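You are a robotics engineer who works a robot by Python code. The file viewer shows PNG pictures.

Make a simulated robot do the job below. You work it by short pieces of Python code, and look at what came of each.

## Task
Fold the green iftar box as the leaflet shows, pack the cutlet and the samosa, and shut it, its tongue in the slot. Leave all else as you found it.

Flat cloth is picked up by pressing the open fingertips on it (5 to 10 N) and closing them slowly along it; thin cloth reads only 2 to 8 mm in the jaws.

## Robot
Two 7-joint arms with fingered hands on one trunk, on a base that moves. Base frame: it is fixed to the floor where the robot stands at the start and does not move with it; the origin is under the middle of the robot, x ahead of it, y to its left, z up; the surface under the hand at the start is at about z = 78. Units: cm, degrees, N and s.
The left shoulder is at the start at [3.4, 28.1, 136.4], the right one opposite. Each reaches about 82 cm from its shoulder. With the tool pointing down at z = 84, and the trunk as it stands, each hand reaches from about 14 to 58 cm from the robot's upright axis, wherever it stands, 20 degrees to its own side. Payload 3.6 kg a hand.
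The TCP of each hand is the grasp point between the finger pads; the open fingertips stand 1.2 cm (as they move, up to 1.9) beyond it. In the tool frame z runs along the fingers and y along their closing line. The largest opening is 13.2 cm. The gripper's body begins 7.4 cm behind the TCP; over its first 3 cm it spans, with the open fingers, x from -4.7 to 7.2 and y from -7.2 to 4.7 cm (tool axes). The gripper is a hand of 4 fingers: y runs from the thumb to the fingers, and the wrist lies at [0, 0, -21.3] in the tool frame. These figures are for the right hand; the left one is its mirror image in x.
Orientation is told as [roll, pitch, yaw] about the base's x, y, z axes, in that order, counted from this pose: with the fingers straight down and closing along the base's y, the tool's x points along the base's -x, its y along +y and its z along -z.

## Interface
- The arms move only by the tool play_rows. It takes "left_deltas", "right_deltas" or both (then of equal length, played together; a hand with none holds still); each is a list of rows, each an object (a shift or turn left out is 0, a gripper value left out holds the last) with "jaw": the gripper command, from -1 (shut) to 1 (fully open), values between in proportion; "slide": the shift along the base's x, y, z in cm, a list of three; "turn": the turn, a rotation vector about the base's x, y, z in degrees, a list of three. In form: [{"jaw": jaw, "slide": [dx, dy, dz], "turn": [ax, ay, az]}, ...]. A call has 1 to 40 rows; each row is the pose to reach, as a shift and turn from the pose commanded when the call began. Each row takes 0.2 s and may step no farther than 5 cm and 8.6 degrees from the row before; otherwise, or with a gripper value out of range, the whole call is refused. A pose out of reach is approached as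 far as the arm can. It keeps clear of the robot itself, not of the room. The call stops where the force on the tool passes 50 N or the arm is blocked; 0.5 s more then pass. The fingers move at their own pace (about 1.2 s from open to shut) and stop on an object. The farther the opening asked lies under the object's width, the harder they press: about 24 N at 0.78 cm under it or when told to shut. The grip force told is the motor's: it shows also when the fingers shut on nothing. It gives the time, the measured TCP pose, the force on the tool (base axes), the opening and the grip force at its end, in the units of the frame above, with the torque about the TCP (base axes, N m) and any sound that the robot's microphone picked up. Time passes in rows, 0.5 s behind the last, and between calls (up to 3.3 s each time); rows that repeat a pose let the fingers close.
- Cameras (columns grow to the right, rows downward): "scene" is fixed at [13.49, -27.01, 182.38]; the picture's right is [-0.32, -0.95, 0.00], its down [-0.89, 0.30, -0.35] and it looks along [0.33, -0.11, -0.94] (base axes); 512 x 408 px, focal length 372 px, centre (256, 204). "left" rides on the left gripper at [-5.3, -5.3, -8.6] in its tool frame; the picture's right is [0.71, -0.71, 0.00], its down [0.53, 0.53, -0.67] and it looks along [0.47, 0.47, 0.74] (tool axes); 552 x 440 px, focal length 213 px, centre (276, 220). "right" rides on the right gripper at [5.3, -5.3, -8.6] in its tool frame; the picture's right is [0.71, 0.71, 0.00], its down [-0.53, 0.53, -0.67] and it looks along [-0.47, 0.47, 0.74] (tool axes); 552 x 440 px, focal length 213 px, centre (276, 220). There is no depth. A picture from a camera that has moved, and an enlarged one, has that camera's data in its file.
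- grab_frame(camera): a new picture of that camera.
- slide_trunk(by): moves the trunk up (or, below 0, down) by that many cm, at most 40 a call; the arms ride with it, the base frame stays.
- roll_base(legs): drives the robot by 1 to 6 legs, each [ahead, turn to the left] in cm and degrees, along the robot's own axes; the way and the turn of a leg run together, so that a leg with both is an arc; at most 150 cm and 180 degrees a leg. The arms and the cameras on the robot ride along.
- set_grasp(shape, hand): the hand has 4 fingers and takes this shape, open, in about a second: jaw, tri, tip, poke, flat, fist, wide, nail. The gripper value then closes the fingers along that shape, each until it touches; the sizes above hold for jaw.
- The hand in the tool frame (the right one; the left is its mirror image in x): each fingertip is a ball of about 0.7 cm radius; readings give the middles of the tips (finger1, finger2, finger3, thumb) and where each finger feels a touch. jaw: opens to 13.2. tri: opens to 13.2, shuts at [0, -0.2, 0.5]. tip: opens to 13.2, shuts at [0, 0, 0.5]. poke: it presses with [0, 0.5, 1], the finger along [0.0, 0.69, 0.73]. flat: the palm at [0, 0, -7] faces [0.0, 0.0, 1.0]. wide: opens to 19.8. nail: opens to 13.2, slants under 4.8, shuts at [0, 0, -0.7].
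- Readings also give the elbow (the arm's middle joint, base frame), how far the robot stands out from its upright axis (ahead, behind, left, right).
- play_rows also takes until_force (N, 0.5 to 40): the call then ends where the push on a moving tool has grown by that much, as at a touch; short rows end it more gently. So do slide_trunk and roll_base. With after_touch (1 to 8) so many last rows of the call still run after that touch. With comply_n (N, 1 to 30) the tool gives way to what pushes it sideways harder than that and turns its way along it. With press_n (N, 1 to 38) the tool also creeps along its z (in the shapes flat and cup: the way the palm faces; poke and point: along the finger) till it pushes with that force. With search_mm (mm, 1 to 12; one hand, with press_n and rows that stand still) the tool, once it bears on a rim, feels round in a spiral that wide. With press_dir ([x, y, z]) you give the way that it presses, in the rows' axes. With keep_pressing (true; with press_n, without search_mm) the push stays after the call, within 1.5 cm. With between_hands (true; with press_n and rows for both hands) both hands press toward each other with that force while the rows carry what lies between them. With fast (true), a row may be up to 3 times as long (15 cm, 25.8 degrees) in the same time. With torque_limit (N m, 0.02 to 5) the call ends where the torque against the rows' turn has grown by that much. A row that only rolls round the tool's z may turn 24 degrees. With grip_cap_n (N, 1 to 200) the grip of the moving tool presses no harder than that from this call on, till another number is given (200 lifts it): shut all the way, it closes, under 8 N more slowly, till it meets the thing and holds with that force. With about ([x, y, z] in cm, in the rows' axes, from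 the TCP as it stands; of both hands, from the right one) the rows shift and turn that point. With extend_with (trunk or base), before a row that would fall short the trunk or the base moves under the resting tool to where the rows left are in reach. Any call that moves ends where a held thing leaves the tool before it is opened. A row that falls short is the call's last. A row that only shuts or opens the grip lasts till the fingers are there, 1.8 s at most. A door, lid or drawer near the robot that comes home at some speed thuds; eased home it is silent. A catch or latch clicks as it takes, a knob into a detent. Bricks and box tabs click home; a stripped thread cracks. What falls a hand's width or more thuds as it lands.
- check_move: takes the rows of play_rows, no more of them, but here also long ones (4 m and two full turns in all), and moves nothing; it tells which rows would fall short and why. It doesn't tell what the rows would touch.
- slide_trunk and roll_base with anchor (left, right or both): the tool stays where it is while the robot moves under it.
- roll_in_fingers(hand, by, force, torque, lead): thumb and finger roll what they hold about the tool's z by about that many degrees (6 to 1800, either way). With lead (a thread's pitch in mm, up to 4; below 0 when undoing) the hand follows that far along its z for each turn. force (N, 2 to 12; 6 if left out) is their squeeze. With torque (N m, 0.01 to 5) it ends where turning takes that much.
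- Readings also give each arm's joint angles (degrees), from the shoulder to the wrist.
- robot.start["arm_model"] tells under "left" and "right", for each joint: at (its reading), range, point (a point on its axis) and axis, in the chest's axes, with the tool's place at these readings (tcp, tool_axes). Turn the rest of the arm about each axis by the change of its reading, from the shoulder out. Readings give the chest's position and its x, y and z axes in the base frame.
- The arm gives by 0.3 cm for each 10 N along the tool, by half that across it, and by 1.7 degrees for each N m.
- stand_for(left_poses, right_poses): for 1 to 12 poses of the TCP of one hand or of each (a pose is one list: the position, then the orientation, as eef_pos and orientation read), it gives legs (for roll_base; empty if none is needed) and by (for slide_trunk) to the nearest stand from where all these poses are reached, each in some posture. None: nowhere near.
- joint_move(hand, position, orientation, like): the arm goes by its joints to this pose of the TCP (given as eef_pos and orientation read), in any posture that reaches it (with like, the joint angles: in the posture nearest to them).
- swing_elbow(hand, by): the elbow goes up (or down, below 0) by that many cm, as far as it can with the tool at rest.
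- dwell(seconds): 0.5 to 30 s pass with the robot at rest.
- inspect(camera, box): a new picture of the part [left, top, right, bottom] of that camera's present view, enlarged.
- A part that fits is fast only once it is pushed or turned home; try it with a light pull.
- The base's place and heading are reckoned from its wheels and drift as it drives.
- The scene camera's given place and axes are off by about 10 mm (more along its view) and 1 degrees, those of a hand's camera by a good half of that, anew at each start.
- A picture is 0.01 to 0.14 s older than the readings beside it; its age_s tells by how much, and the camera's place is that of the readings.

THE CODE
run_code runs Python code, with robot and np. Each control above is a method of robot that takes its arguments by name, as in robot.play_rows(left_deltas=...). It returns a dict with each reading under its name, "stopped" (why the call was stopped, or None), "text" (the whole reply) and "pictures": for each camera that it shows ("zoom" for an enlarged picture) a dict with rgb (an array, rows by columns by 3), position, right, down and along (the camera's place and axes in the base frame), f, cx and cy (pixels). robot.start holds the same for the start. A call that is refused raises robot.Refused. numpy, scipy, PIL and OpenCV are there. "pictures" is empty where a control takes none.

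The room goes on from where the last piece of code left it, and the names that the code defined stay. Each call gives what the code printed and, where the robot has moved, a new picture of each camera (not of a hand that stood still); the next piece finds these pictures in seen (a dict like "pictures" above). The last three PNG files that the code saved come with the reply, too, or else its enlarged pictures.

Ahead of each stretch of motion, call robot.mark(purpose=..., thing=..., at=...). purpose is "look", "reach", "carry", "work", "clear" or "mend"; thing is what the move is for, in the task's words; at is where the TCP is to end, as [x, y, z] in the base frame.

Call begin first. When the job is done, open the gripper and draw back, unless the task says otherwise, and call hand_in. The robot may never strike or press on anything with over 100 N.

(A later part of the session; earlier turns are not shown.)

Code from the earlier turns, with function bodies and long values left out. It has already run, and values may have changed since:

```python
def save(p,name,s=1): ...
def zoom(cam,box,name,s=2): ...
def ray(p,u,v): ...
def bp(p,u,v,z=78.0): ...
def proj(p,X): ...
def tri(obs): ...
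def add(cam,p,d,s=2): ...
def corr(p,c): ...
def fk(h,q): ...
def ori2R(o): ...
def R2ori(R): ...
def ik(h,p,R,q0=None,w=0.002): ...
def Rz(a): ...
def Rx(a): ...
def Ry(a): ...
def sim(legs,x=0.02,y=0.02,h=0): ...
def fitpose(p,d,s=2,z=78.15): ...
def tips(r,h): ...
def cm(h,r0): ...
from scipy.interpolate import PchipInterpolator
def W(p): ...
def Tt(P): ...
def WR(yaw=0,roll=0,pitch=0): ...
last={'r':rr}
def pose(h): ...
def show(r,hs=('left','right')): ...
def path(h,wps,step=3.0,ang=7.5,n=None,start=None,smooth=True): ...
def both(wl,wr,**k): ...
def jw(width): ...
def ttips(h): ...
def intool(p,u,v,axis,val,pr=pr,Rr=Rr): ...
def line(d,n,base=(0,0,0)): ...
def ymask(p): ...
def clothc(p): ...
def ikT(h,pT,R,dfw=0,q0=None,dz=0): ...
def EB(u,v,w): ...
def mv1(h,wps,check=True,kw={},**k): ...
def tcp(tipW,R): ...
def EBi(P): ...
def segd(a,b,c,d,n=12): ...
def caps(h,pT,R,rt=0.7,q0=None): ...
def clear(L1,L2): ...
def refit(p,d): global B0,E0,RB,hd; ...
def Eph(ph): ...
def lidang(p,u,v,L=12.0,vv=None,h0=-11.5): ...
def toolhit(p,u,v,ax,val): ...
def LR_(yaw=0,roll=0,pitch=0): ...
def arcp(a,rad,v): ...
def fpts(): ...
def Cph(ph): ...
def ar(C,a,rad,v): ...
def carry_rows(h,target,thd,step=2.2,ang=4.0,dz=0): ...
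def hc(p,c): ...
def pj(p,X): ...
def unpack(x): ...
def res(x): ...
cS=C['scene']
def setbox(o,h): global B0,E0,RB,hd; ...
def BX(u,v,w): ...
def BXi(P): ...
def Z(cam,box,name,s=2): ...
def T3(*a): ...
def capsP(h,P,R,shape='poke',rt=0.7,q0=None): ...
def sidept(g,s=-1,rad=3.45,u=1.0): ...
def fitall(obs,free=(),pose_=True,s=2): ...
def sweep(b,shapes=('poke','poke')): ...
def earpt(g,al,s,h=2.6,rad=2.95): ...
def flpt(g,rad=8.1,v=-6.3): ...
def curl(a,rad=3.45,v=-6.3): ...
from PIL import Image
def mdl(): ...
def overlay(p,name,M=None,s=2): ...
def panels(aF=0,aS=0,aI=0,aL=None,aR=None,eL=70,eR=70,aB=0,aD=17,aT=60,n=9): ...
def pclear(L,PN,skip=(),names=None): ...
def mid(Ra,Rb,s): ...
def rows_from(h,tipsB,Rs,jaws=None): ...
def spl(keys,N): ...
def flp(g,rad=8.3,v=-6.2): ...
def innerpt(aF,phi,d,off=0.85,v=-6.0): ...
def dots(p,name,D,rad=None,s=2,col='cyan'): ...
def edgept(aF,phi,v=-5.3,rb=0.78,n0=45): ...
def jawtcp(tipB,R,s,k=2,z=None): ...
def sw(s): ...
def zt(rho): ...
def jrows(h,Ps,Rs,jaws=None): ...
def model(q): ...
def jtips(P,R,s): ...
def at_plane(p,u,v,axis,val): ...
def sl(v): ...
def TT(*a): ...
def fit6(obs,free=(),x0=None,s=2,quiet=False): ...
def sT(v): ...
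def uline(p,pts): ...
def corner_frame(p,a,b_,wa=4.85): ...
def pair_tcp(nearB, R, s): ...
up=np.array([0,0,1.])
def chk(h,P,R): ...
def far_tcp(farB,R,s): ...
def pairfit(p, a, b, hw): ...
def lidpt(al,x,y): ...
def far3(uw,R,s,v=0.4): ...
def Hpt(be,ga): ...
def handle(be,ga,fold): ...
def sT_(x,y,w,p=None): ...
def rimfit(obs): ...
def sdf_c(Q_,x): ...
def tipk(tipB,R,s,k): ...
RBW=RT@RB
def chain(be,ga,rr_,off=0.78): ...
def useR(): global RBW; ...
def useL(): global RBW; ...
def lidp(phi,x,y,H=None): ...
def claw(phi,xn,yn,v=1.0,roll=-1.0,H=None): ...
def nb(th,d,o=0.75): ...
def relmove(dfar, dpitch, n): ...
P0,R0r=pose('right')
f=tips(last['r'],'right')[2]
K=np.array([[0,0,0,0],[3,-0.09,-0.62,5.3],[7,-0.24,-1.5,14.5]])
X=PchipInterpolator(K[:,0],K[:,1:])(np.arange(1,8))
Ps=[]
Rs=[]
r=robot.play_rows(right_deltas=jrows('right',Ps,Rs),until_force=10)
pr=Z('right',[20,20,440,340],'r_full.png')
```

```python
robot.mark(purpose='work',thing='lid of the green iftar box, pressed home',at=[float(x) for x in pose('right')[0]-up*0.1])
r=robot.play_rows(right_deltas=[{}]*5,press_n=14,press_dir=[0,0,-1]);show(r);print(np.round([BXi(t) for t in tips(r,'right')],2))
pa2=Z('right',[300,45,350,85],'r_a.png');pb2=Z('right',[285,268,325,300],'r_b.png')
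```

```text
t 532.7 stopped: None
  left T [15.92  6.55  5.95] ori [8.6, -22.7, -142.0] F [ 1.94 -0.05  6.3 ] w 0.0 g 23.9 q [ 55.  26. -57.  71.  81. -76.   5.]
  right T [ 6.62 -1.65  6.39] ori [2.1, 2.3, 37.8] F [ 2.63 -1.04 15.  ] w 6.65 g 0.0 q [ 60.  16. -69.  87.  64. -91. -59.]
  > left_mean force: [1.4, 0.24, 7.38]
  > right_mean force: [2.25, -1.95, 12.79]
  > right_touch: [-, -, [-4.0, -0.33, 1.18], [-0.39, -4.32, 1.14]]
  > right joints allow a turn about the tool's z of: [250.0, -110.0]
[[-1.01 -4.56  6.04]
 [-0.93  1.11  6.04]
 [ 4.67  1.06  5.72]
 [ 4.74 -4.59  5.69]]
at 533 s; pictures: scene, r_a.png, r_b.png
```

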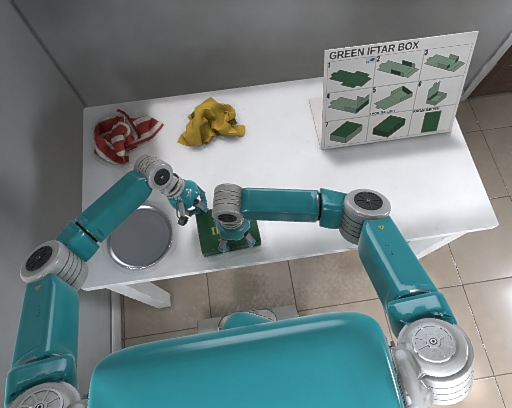

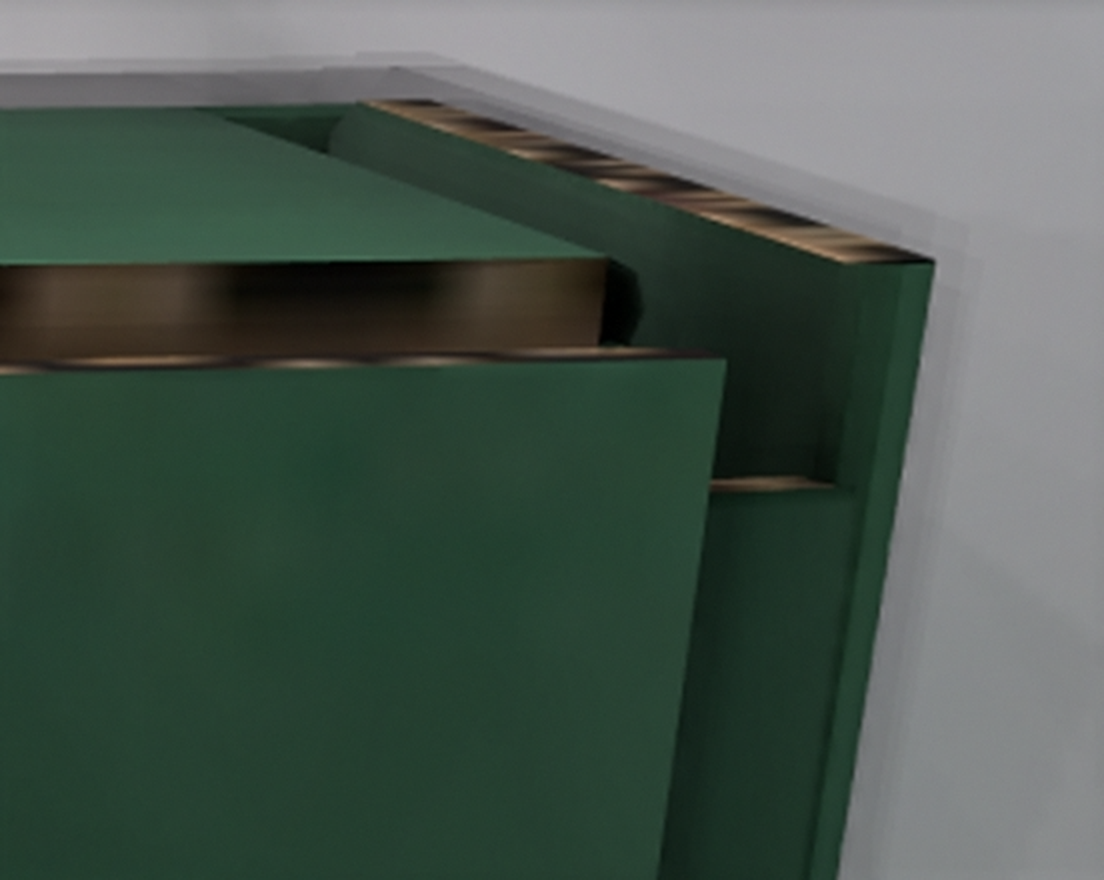

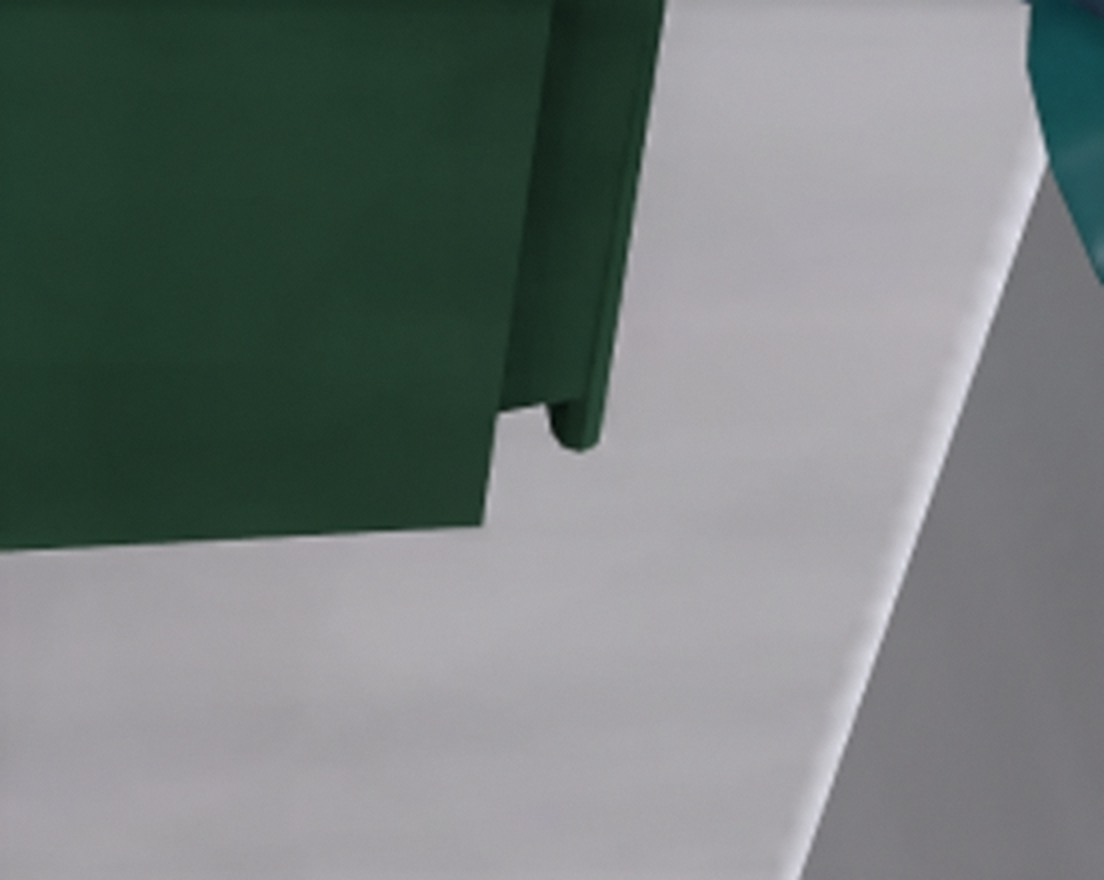

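```python
robot.mark(purpose='clear',thing='lid of the green iftar box',at=[float(x) for x in pose('right')[0]+up*0.9])
zz=[0.3,0.6,1.0,1.35]
r=robot.play_rows(left_deltas=[{'slide':[0,0,z]} for z in zz],right_deltas=[{'slide':[0,0,z]} for z in zz]);show(r);print(np.round([BXi(t) for t in tips(r,'right')],2))
pr=Z('right',[20,20,440,340],'r_full.png');pa2=Z('right',[295,35,345,75],'r_a.png');pb2=Z('right',[283,252,323,284],'r_b.png')
```

```text
t 534.0 stopped: None
  left T [16.    6.64  6.8 ] ori [8.3, -22.7, -141.8] F [0.55 0.3  0.3 ] w 0.0 g 23.7 q [ 56.  27. -57.  73.  82. -77.   6.]
  right T [ 6.46 -1.81  6.91] ori [2.3, 3.5, 38.1] F [-0.55  0.21 -1.2 ] w 6.69 g 0.1 q [ 61.  15. -69.  87.  65. -93. -59.]
  > left joints allow a turn about the tool's z of: [170.0, -170.0]
  > right joints allow a turn about the tool's z of: [250.0, -110.0]
[[-1.17 -4.72  6.65]
 [-1.12  0.95  6.57]
 [ 4.66  1.11  6.06]
 [ 4.56 -4.73  6.2 ]]
at 534 s; pictures: scene, right, left, r_full.png, r_a.png, r_b.png
```

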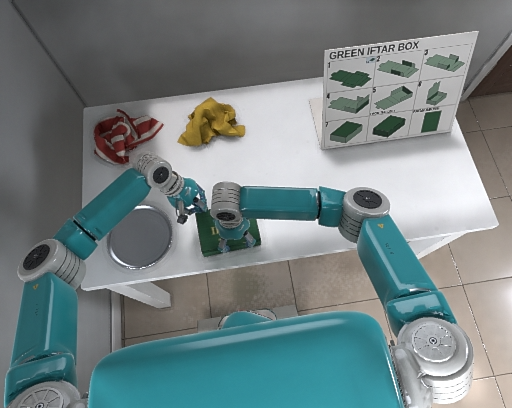

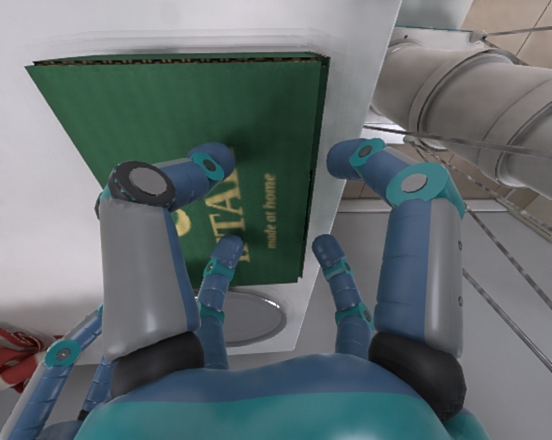

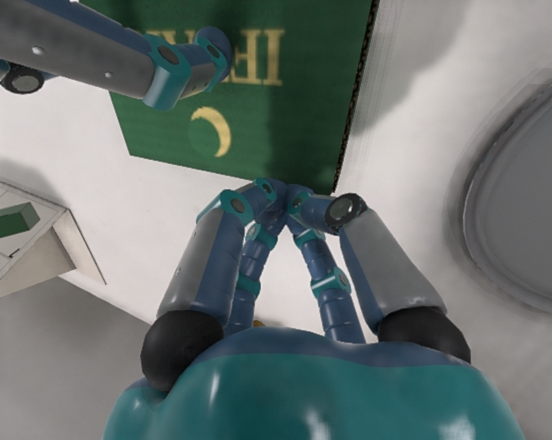

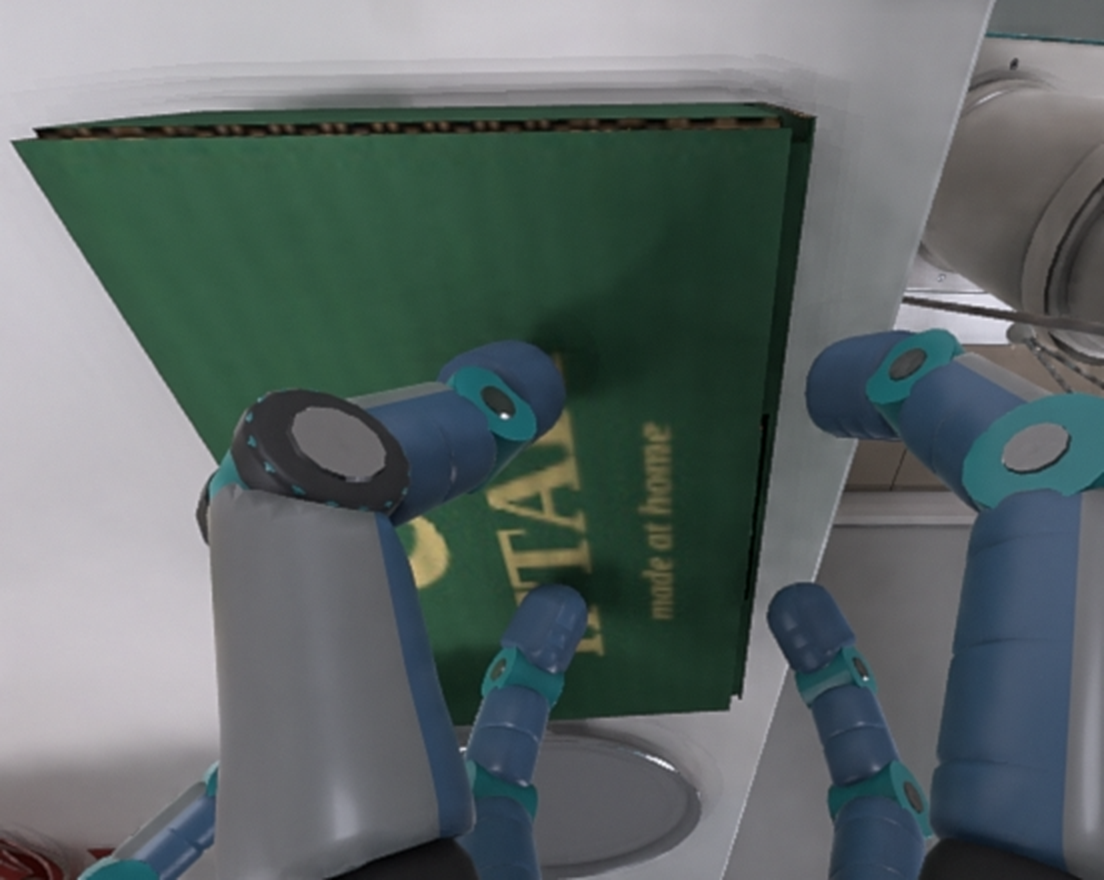

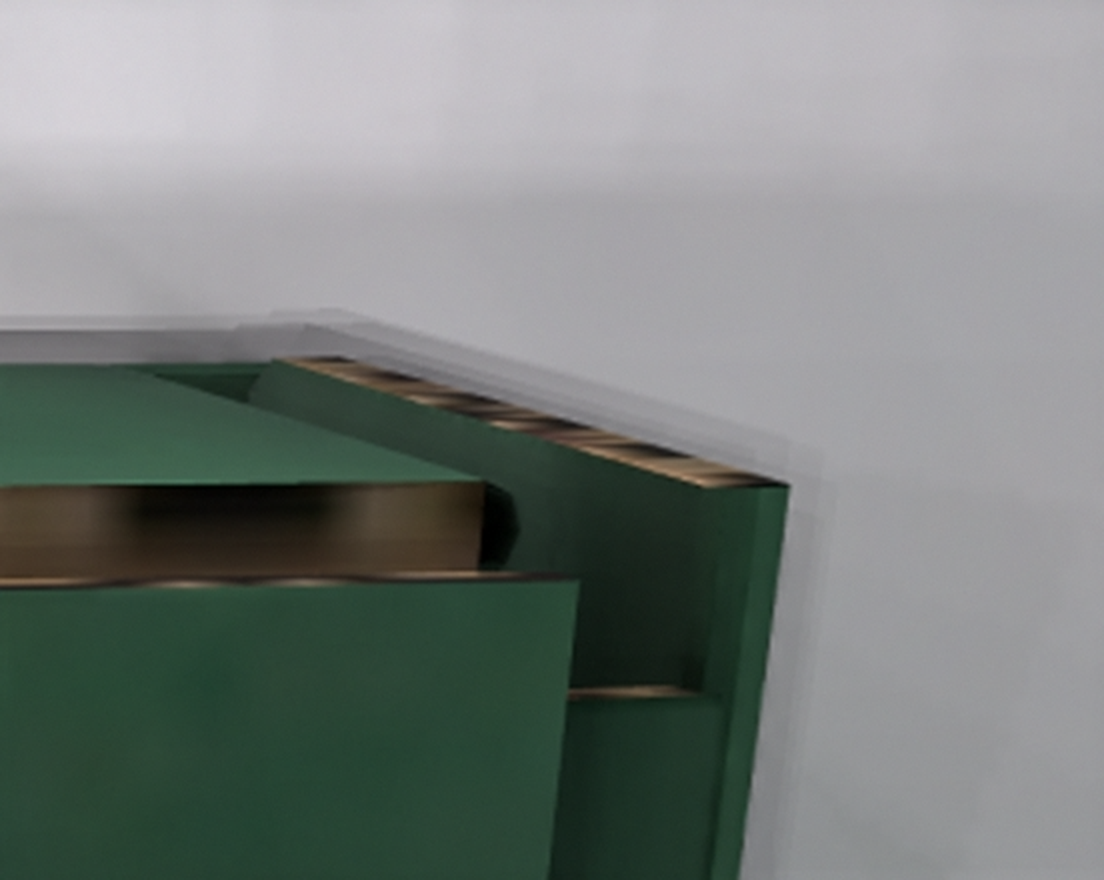

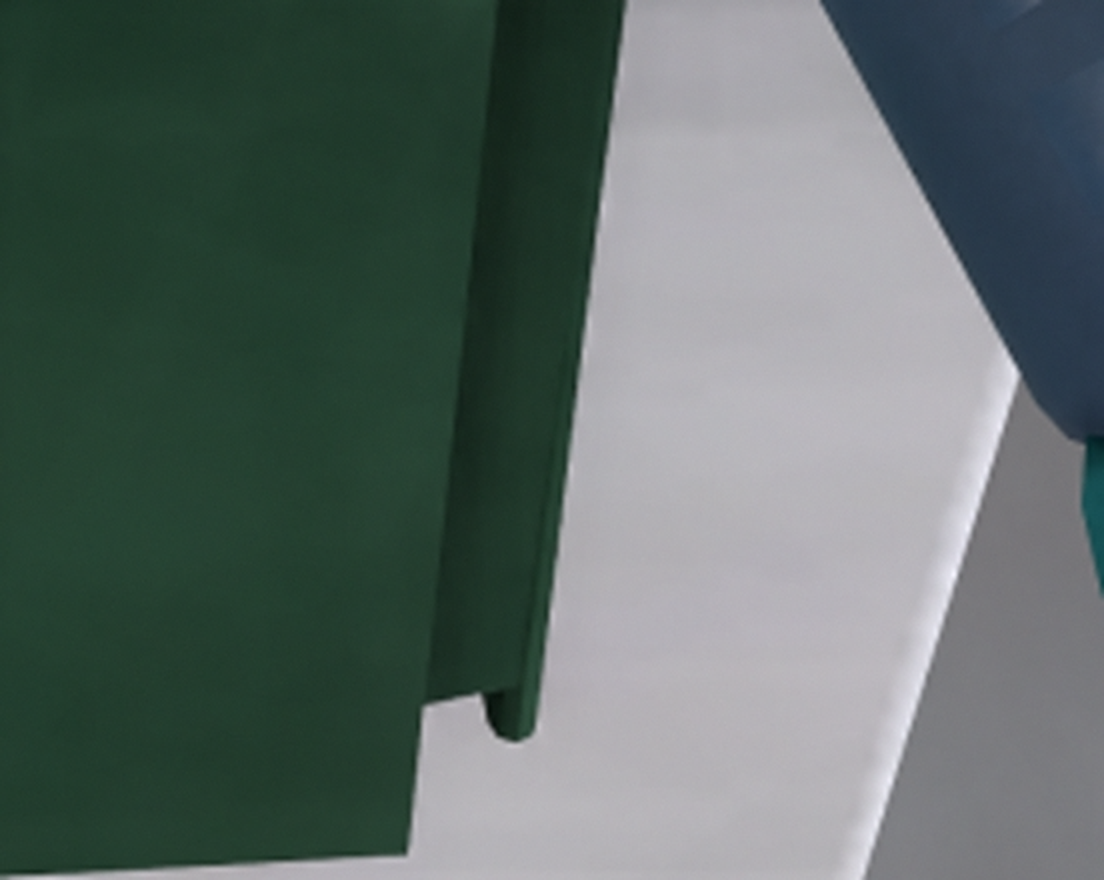

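```python
r=robot.dwell(seconds=6);show(r)
pb3=Z('right',[283,252,323,284],'r_b.png');pd=Z('right',[255,140,335,250],'r_d.png')
```

```text
t 540.0 stopped: None
  left T [15.92  6.55  6.82] ori [8.3, -22.7, -141.8] F [-0.38 -0.68 -0.6 ] w 0.0 g 23.9 q [ 56.  27. -57.  73.  82. -77.   6.]
  right T [ 6.45 -1.81  6.88] ori [2.3, 3.6, 38.2] F [-0.38 -0.17  0.  ] w 6.64 g 0.1 q [ 61.  15. -69.  87.  65. -93. -59.]
  > left_mean force: [-0.08, 0.02, 0.0]
  > right_mean force: [-0.14, -0.12, -0.01]
at 540 s; pictures: scene, r_b.png, r_d.png
```

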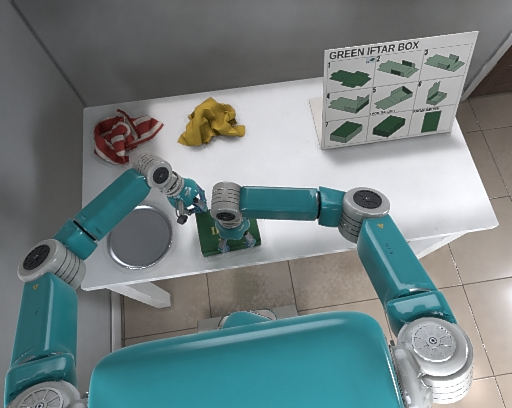

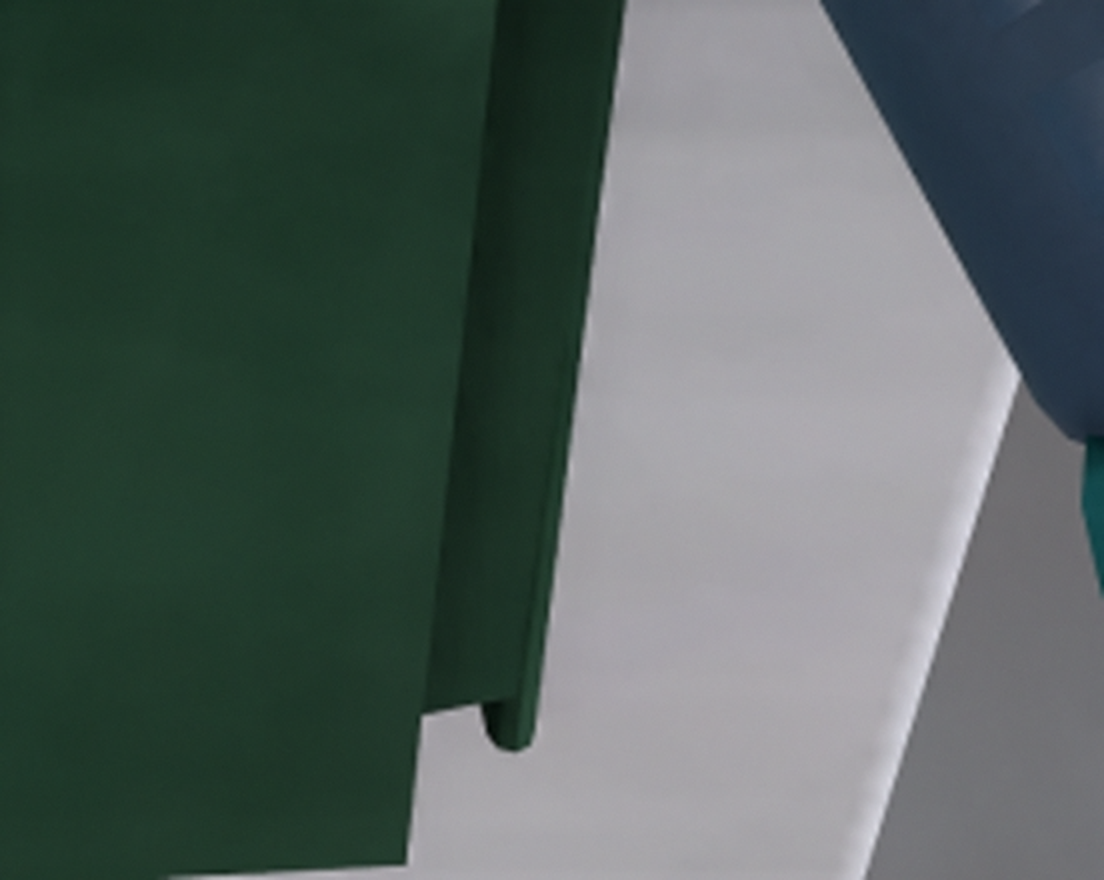

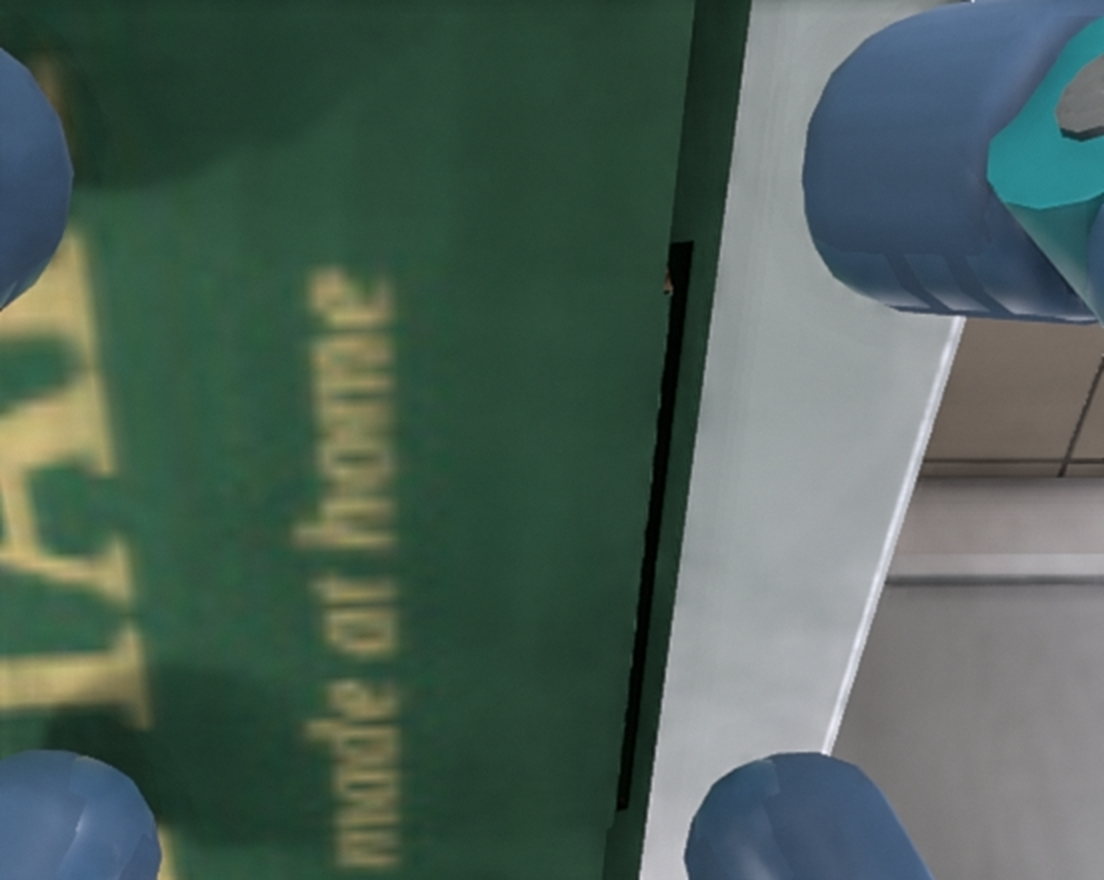

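```python
useR();P0,R0r=pose('right');PL,RL=pose('left')
Rf=LR_(45,14,-6);Pf=BX(-0.5,-18,15);Plf=BX(10.5,17,17)
Pr,Rr_=spl([(0,P0,R0r),(2,P0+RBW@[-0.2,-1.2,3.6],R0r),(8,Pf,Rf)],8)
Pl,Rl=spl([(0,PL,RL),(2,PL+RBW@[0,1.2,3.6],RL),(8,Plf,LR_(-135,-14,0))],8)
b=dict(left_deltas=jrows('left',Pl,Rl,[None]*2+[1]*6),right_deltas=jrows('right',Pr,Rr_,[None]*2+[1]*6))
t=robot.check_move(**b)['text'];print(t[:100])
if 'short' not in t:
    robot.mark(purpose='clear',thing='green iftar box',at=[float(x) for x in Pf])
    r=robot.play_rows(**b);show(r)
    ps=Z('scene',[80,80,300,285],'s_a.png');pr=Z('right',[130,110,380,310],'r_full.png')
```

```text
every row is in reach
left fingertips at the last pose, as now bent (base frame): [[53.1, -13.8, 94.
t 542.1 stopped: None
  left T [13.85 17.38 17.17] ori [9.9, -9.6, -142.5] F [ 0.13 -0.18  0.7 ] w 13.04 g 0.2 q [ 57.  49. -51. 102.  80. -86.  16.]
  right T [  5.12 -18.17  15.08] ori [5.5, -13.9, 38.3] F [-0.21  0.06 -0.1 ] w 13.15 g 0.1 q [ 47.  55. -52. 126.  70. -83. -65.]
  > left joints allow a turn about the tool's z of: [180.0, -160.0]
  > right joints allow a turn about the tool's z of: [250.0, -110.0]
at 542 s; pictures: scene, right, left, s_a.png, r_full.png
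```

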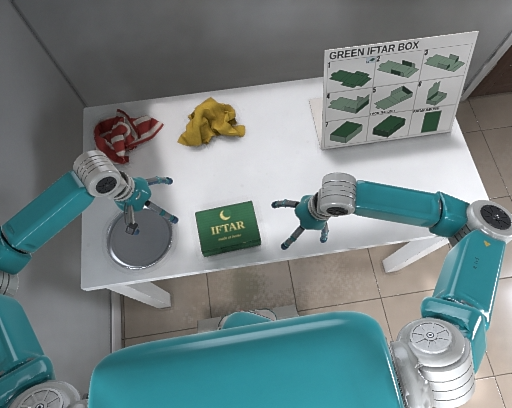

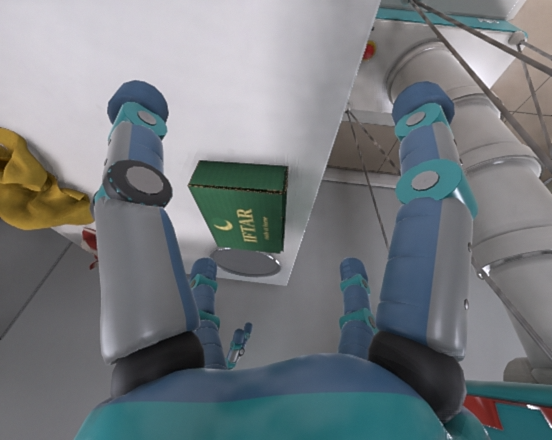

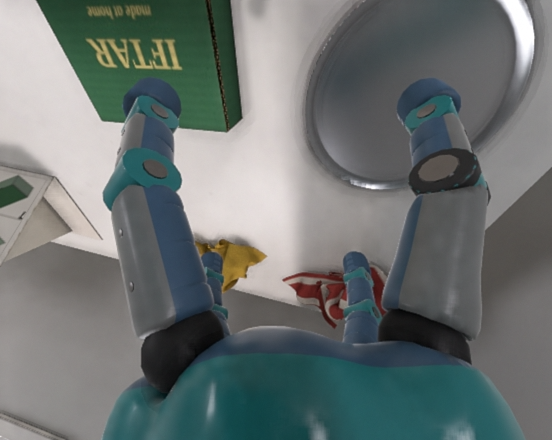

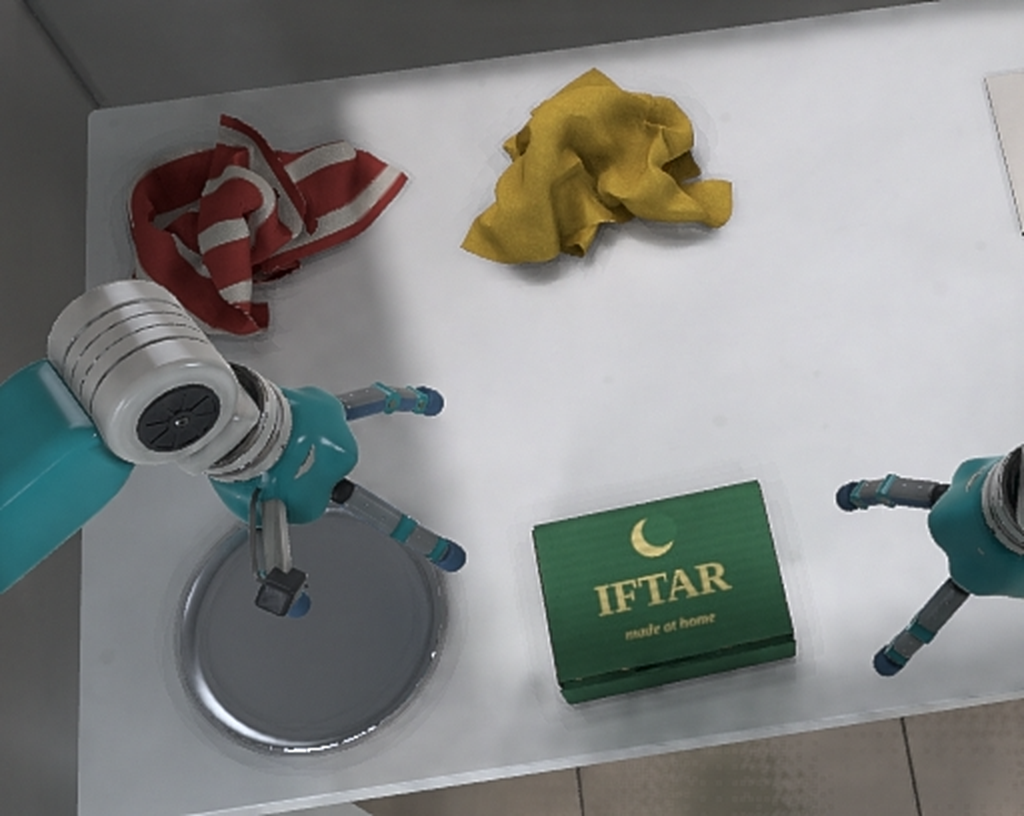

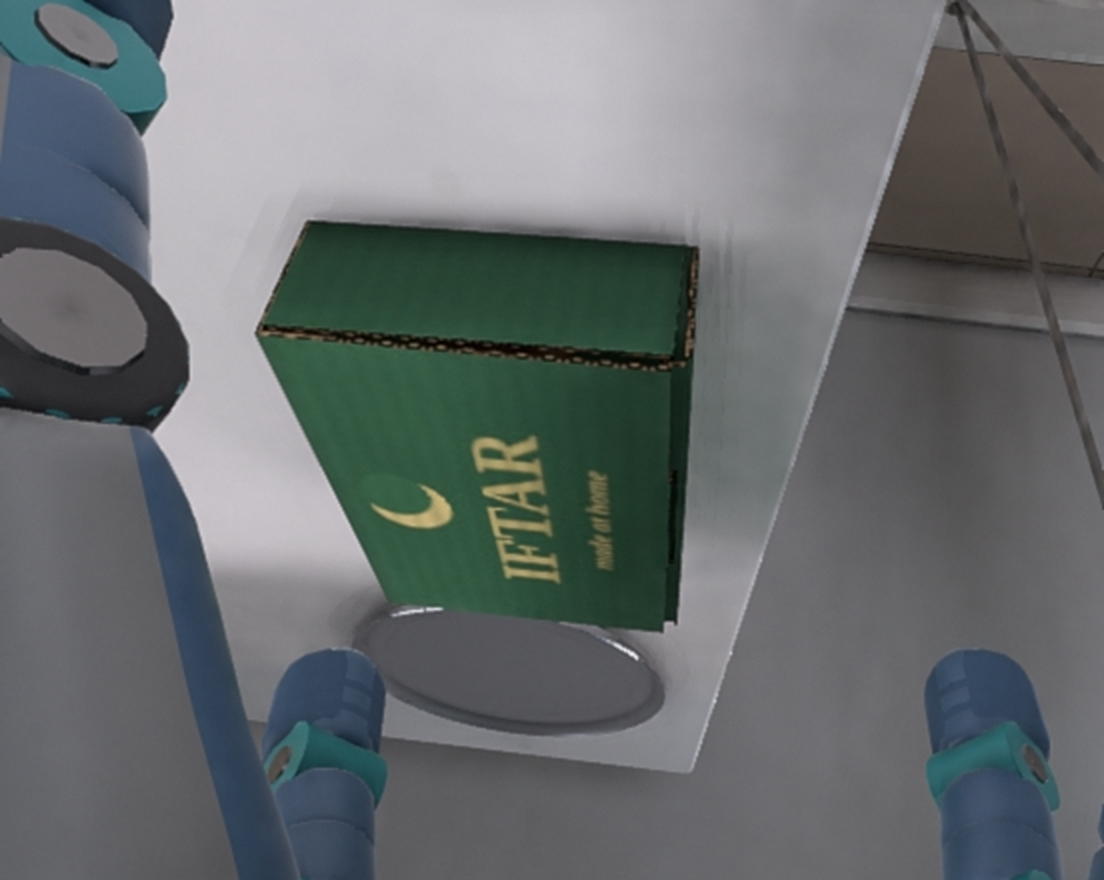

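```python
pa=Z('right',[255,158,305,204],'r_a.png');ps2=Z('scene',[195,220,265,262],'s_b.png')
now=robot.grab_frame(camera='scene')['pictures']['scene']['rgb'];st=robot.start['pictures']['scene']['rgb']
im=Image.fromarray(np.vstack([st[20:290,70:500],now[20:290,70:500]])).resize((860,1080),Image.LANCZOS);im.save('cmp.png')
def ymask(a):
    a=a.astype(int);m=(a[...,0]>100)&(a[...,0]-a[...,2]>60)&(a[...,1]-a[...,2]>45)&(a[...,0]-a[...,1]<50);m[170:]=False;m[:,:165]=False;m[:,290:]=False;return m
S_=corr(robot.start['pictures']['scene'],cS)
for nm,a in(('start',st),('now',now)):
    yy,xx=np.nonzero(ymask(a));print(nm,len(xx),Tt(bp(S_,xx.mean(),yy.mean(),80)))
```

```text
start 1106 [45.23  0.32  2.  ]
now 1529 [45.87  1.38  2.  ]
at 542 s; pictures: r_a.png, s_b.png, cmp.png
```

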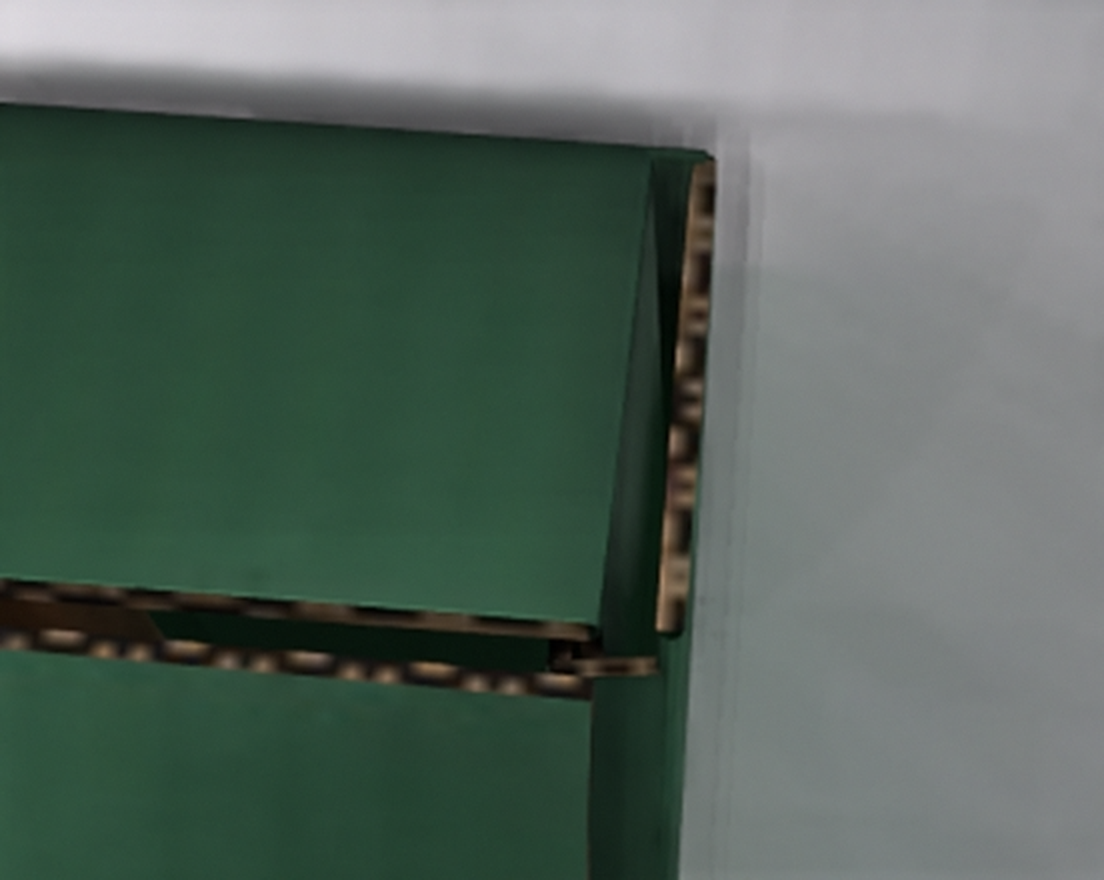

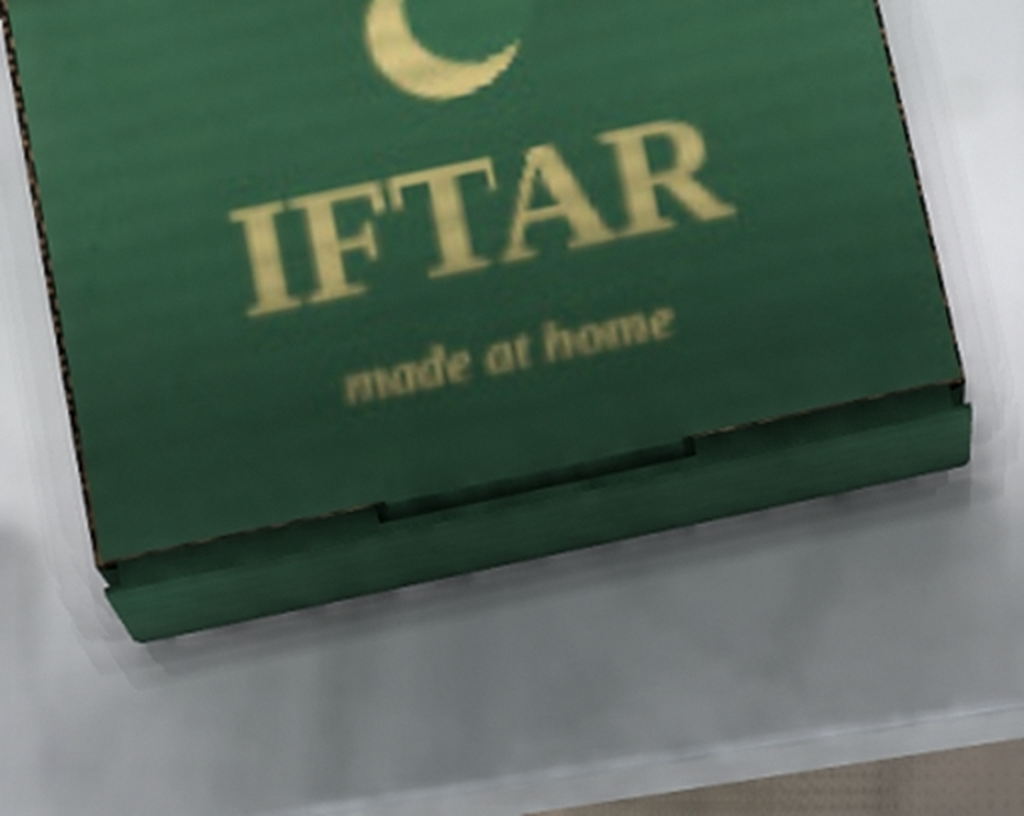

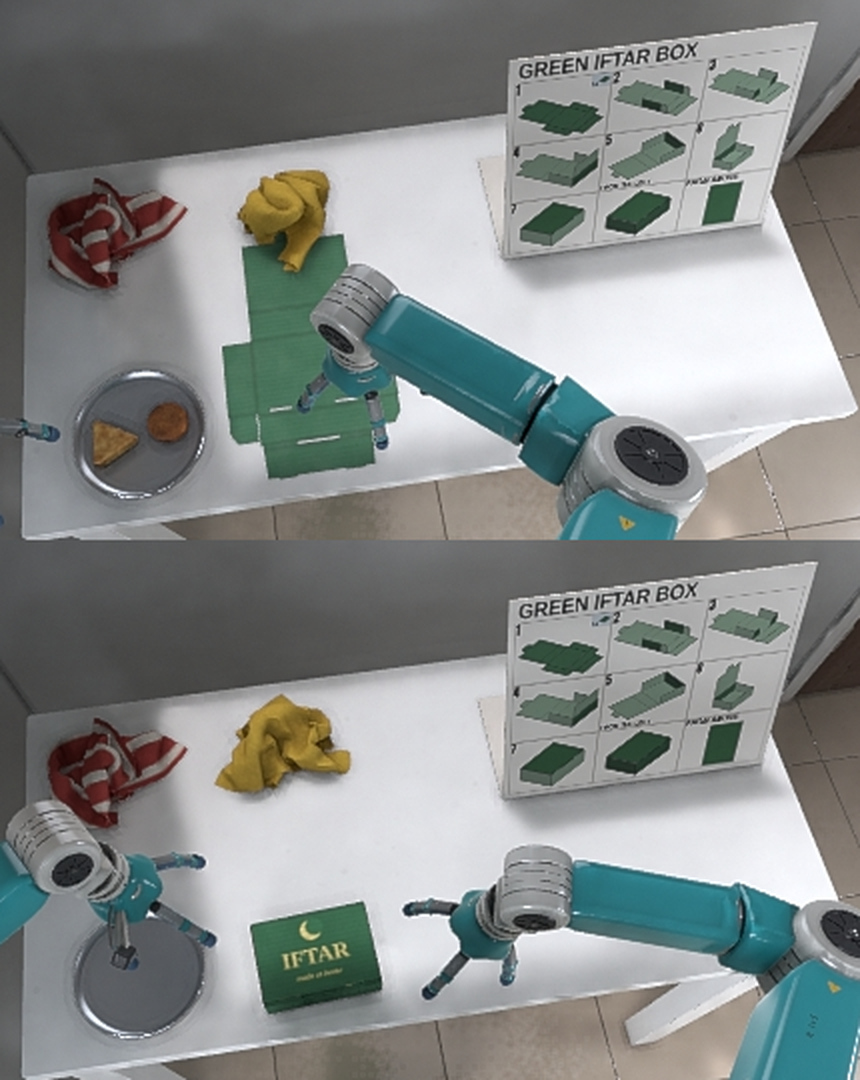

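Request:
hand_in()

```text
Handed in.
```

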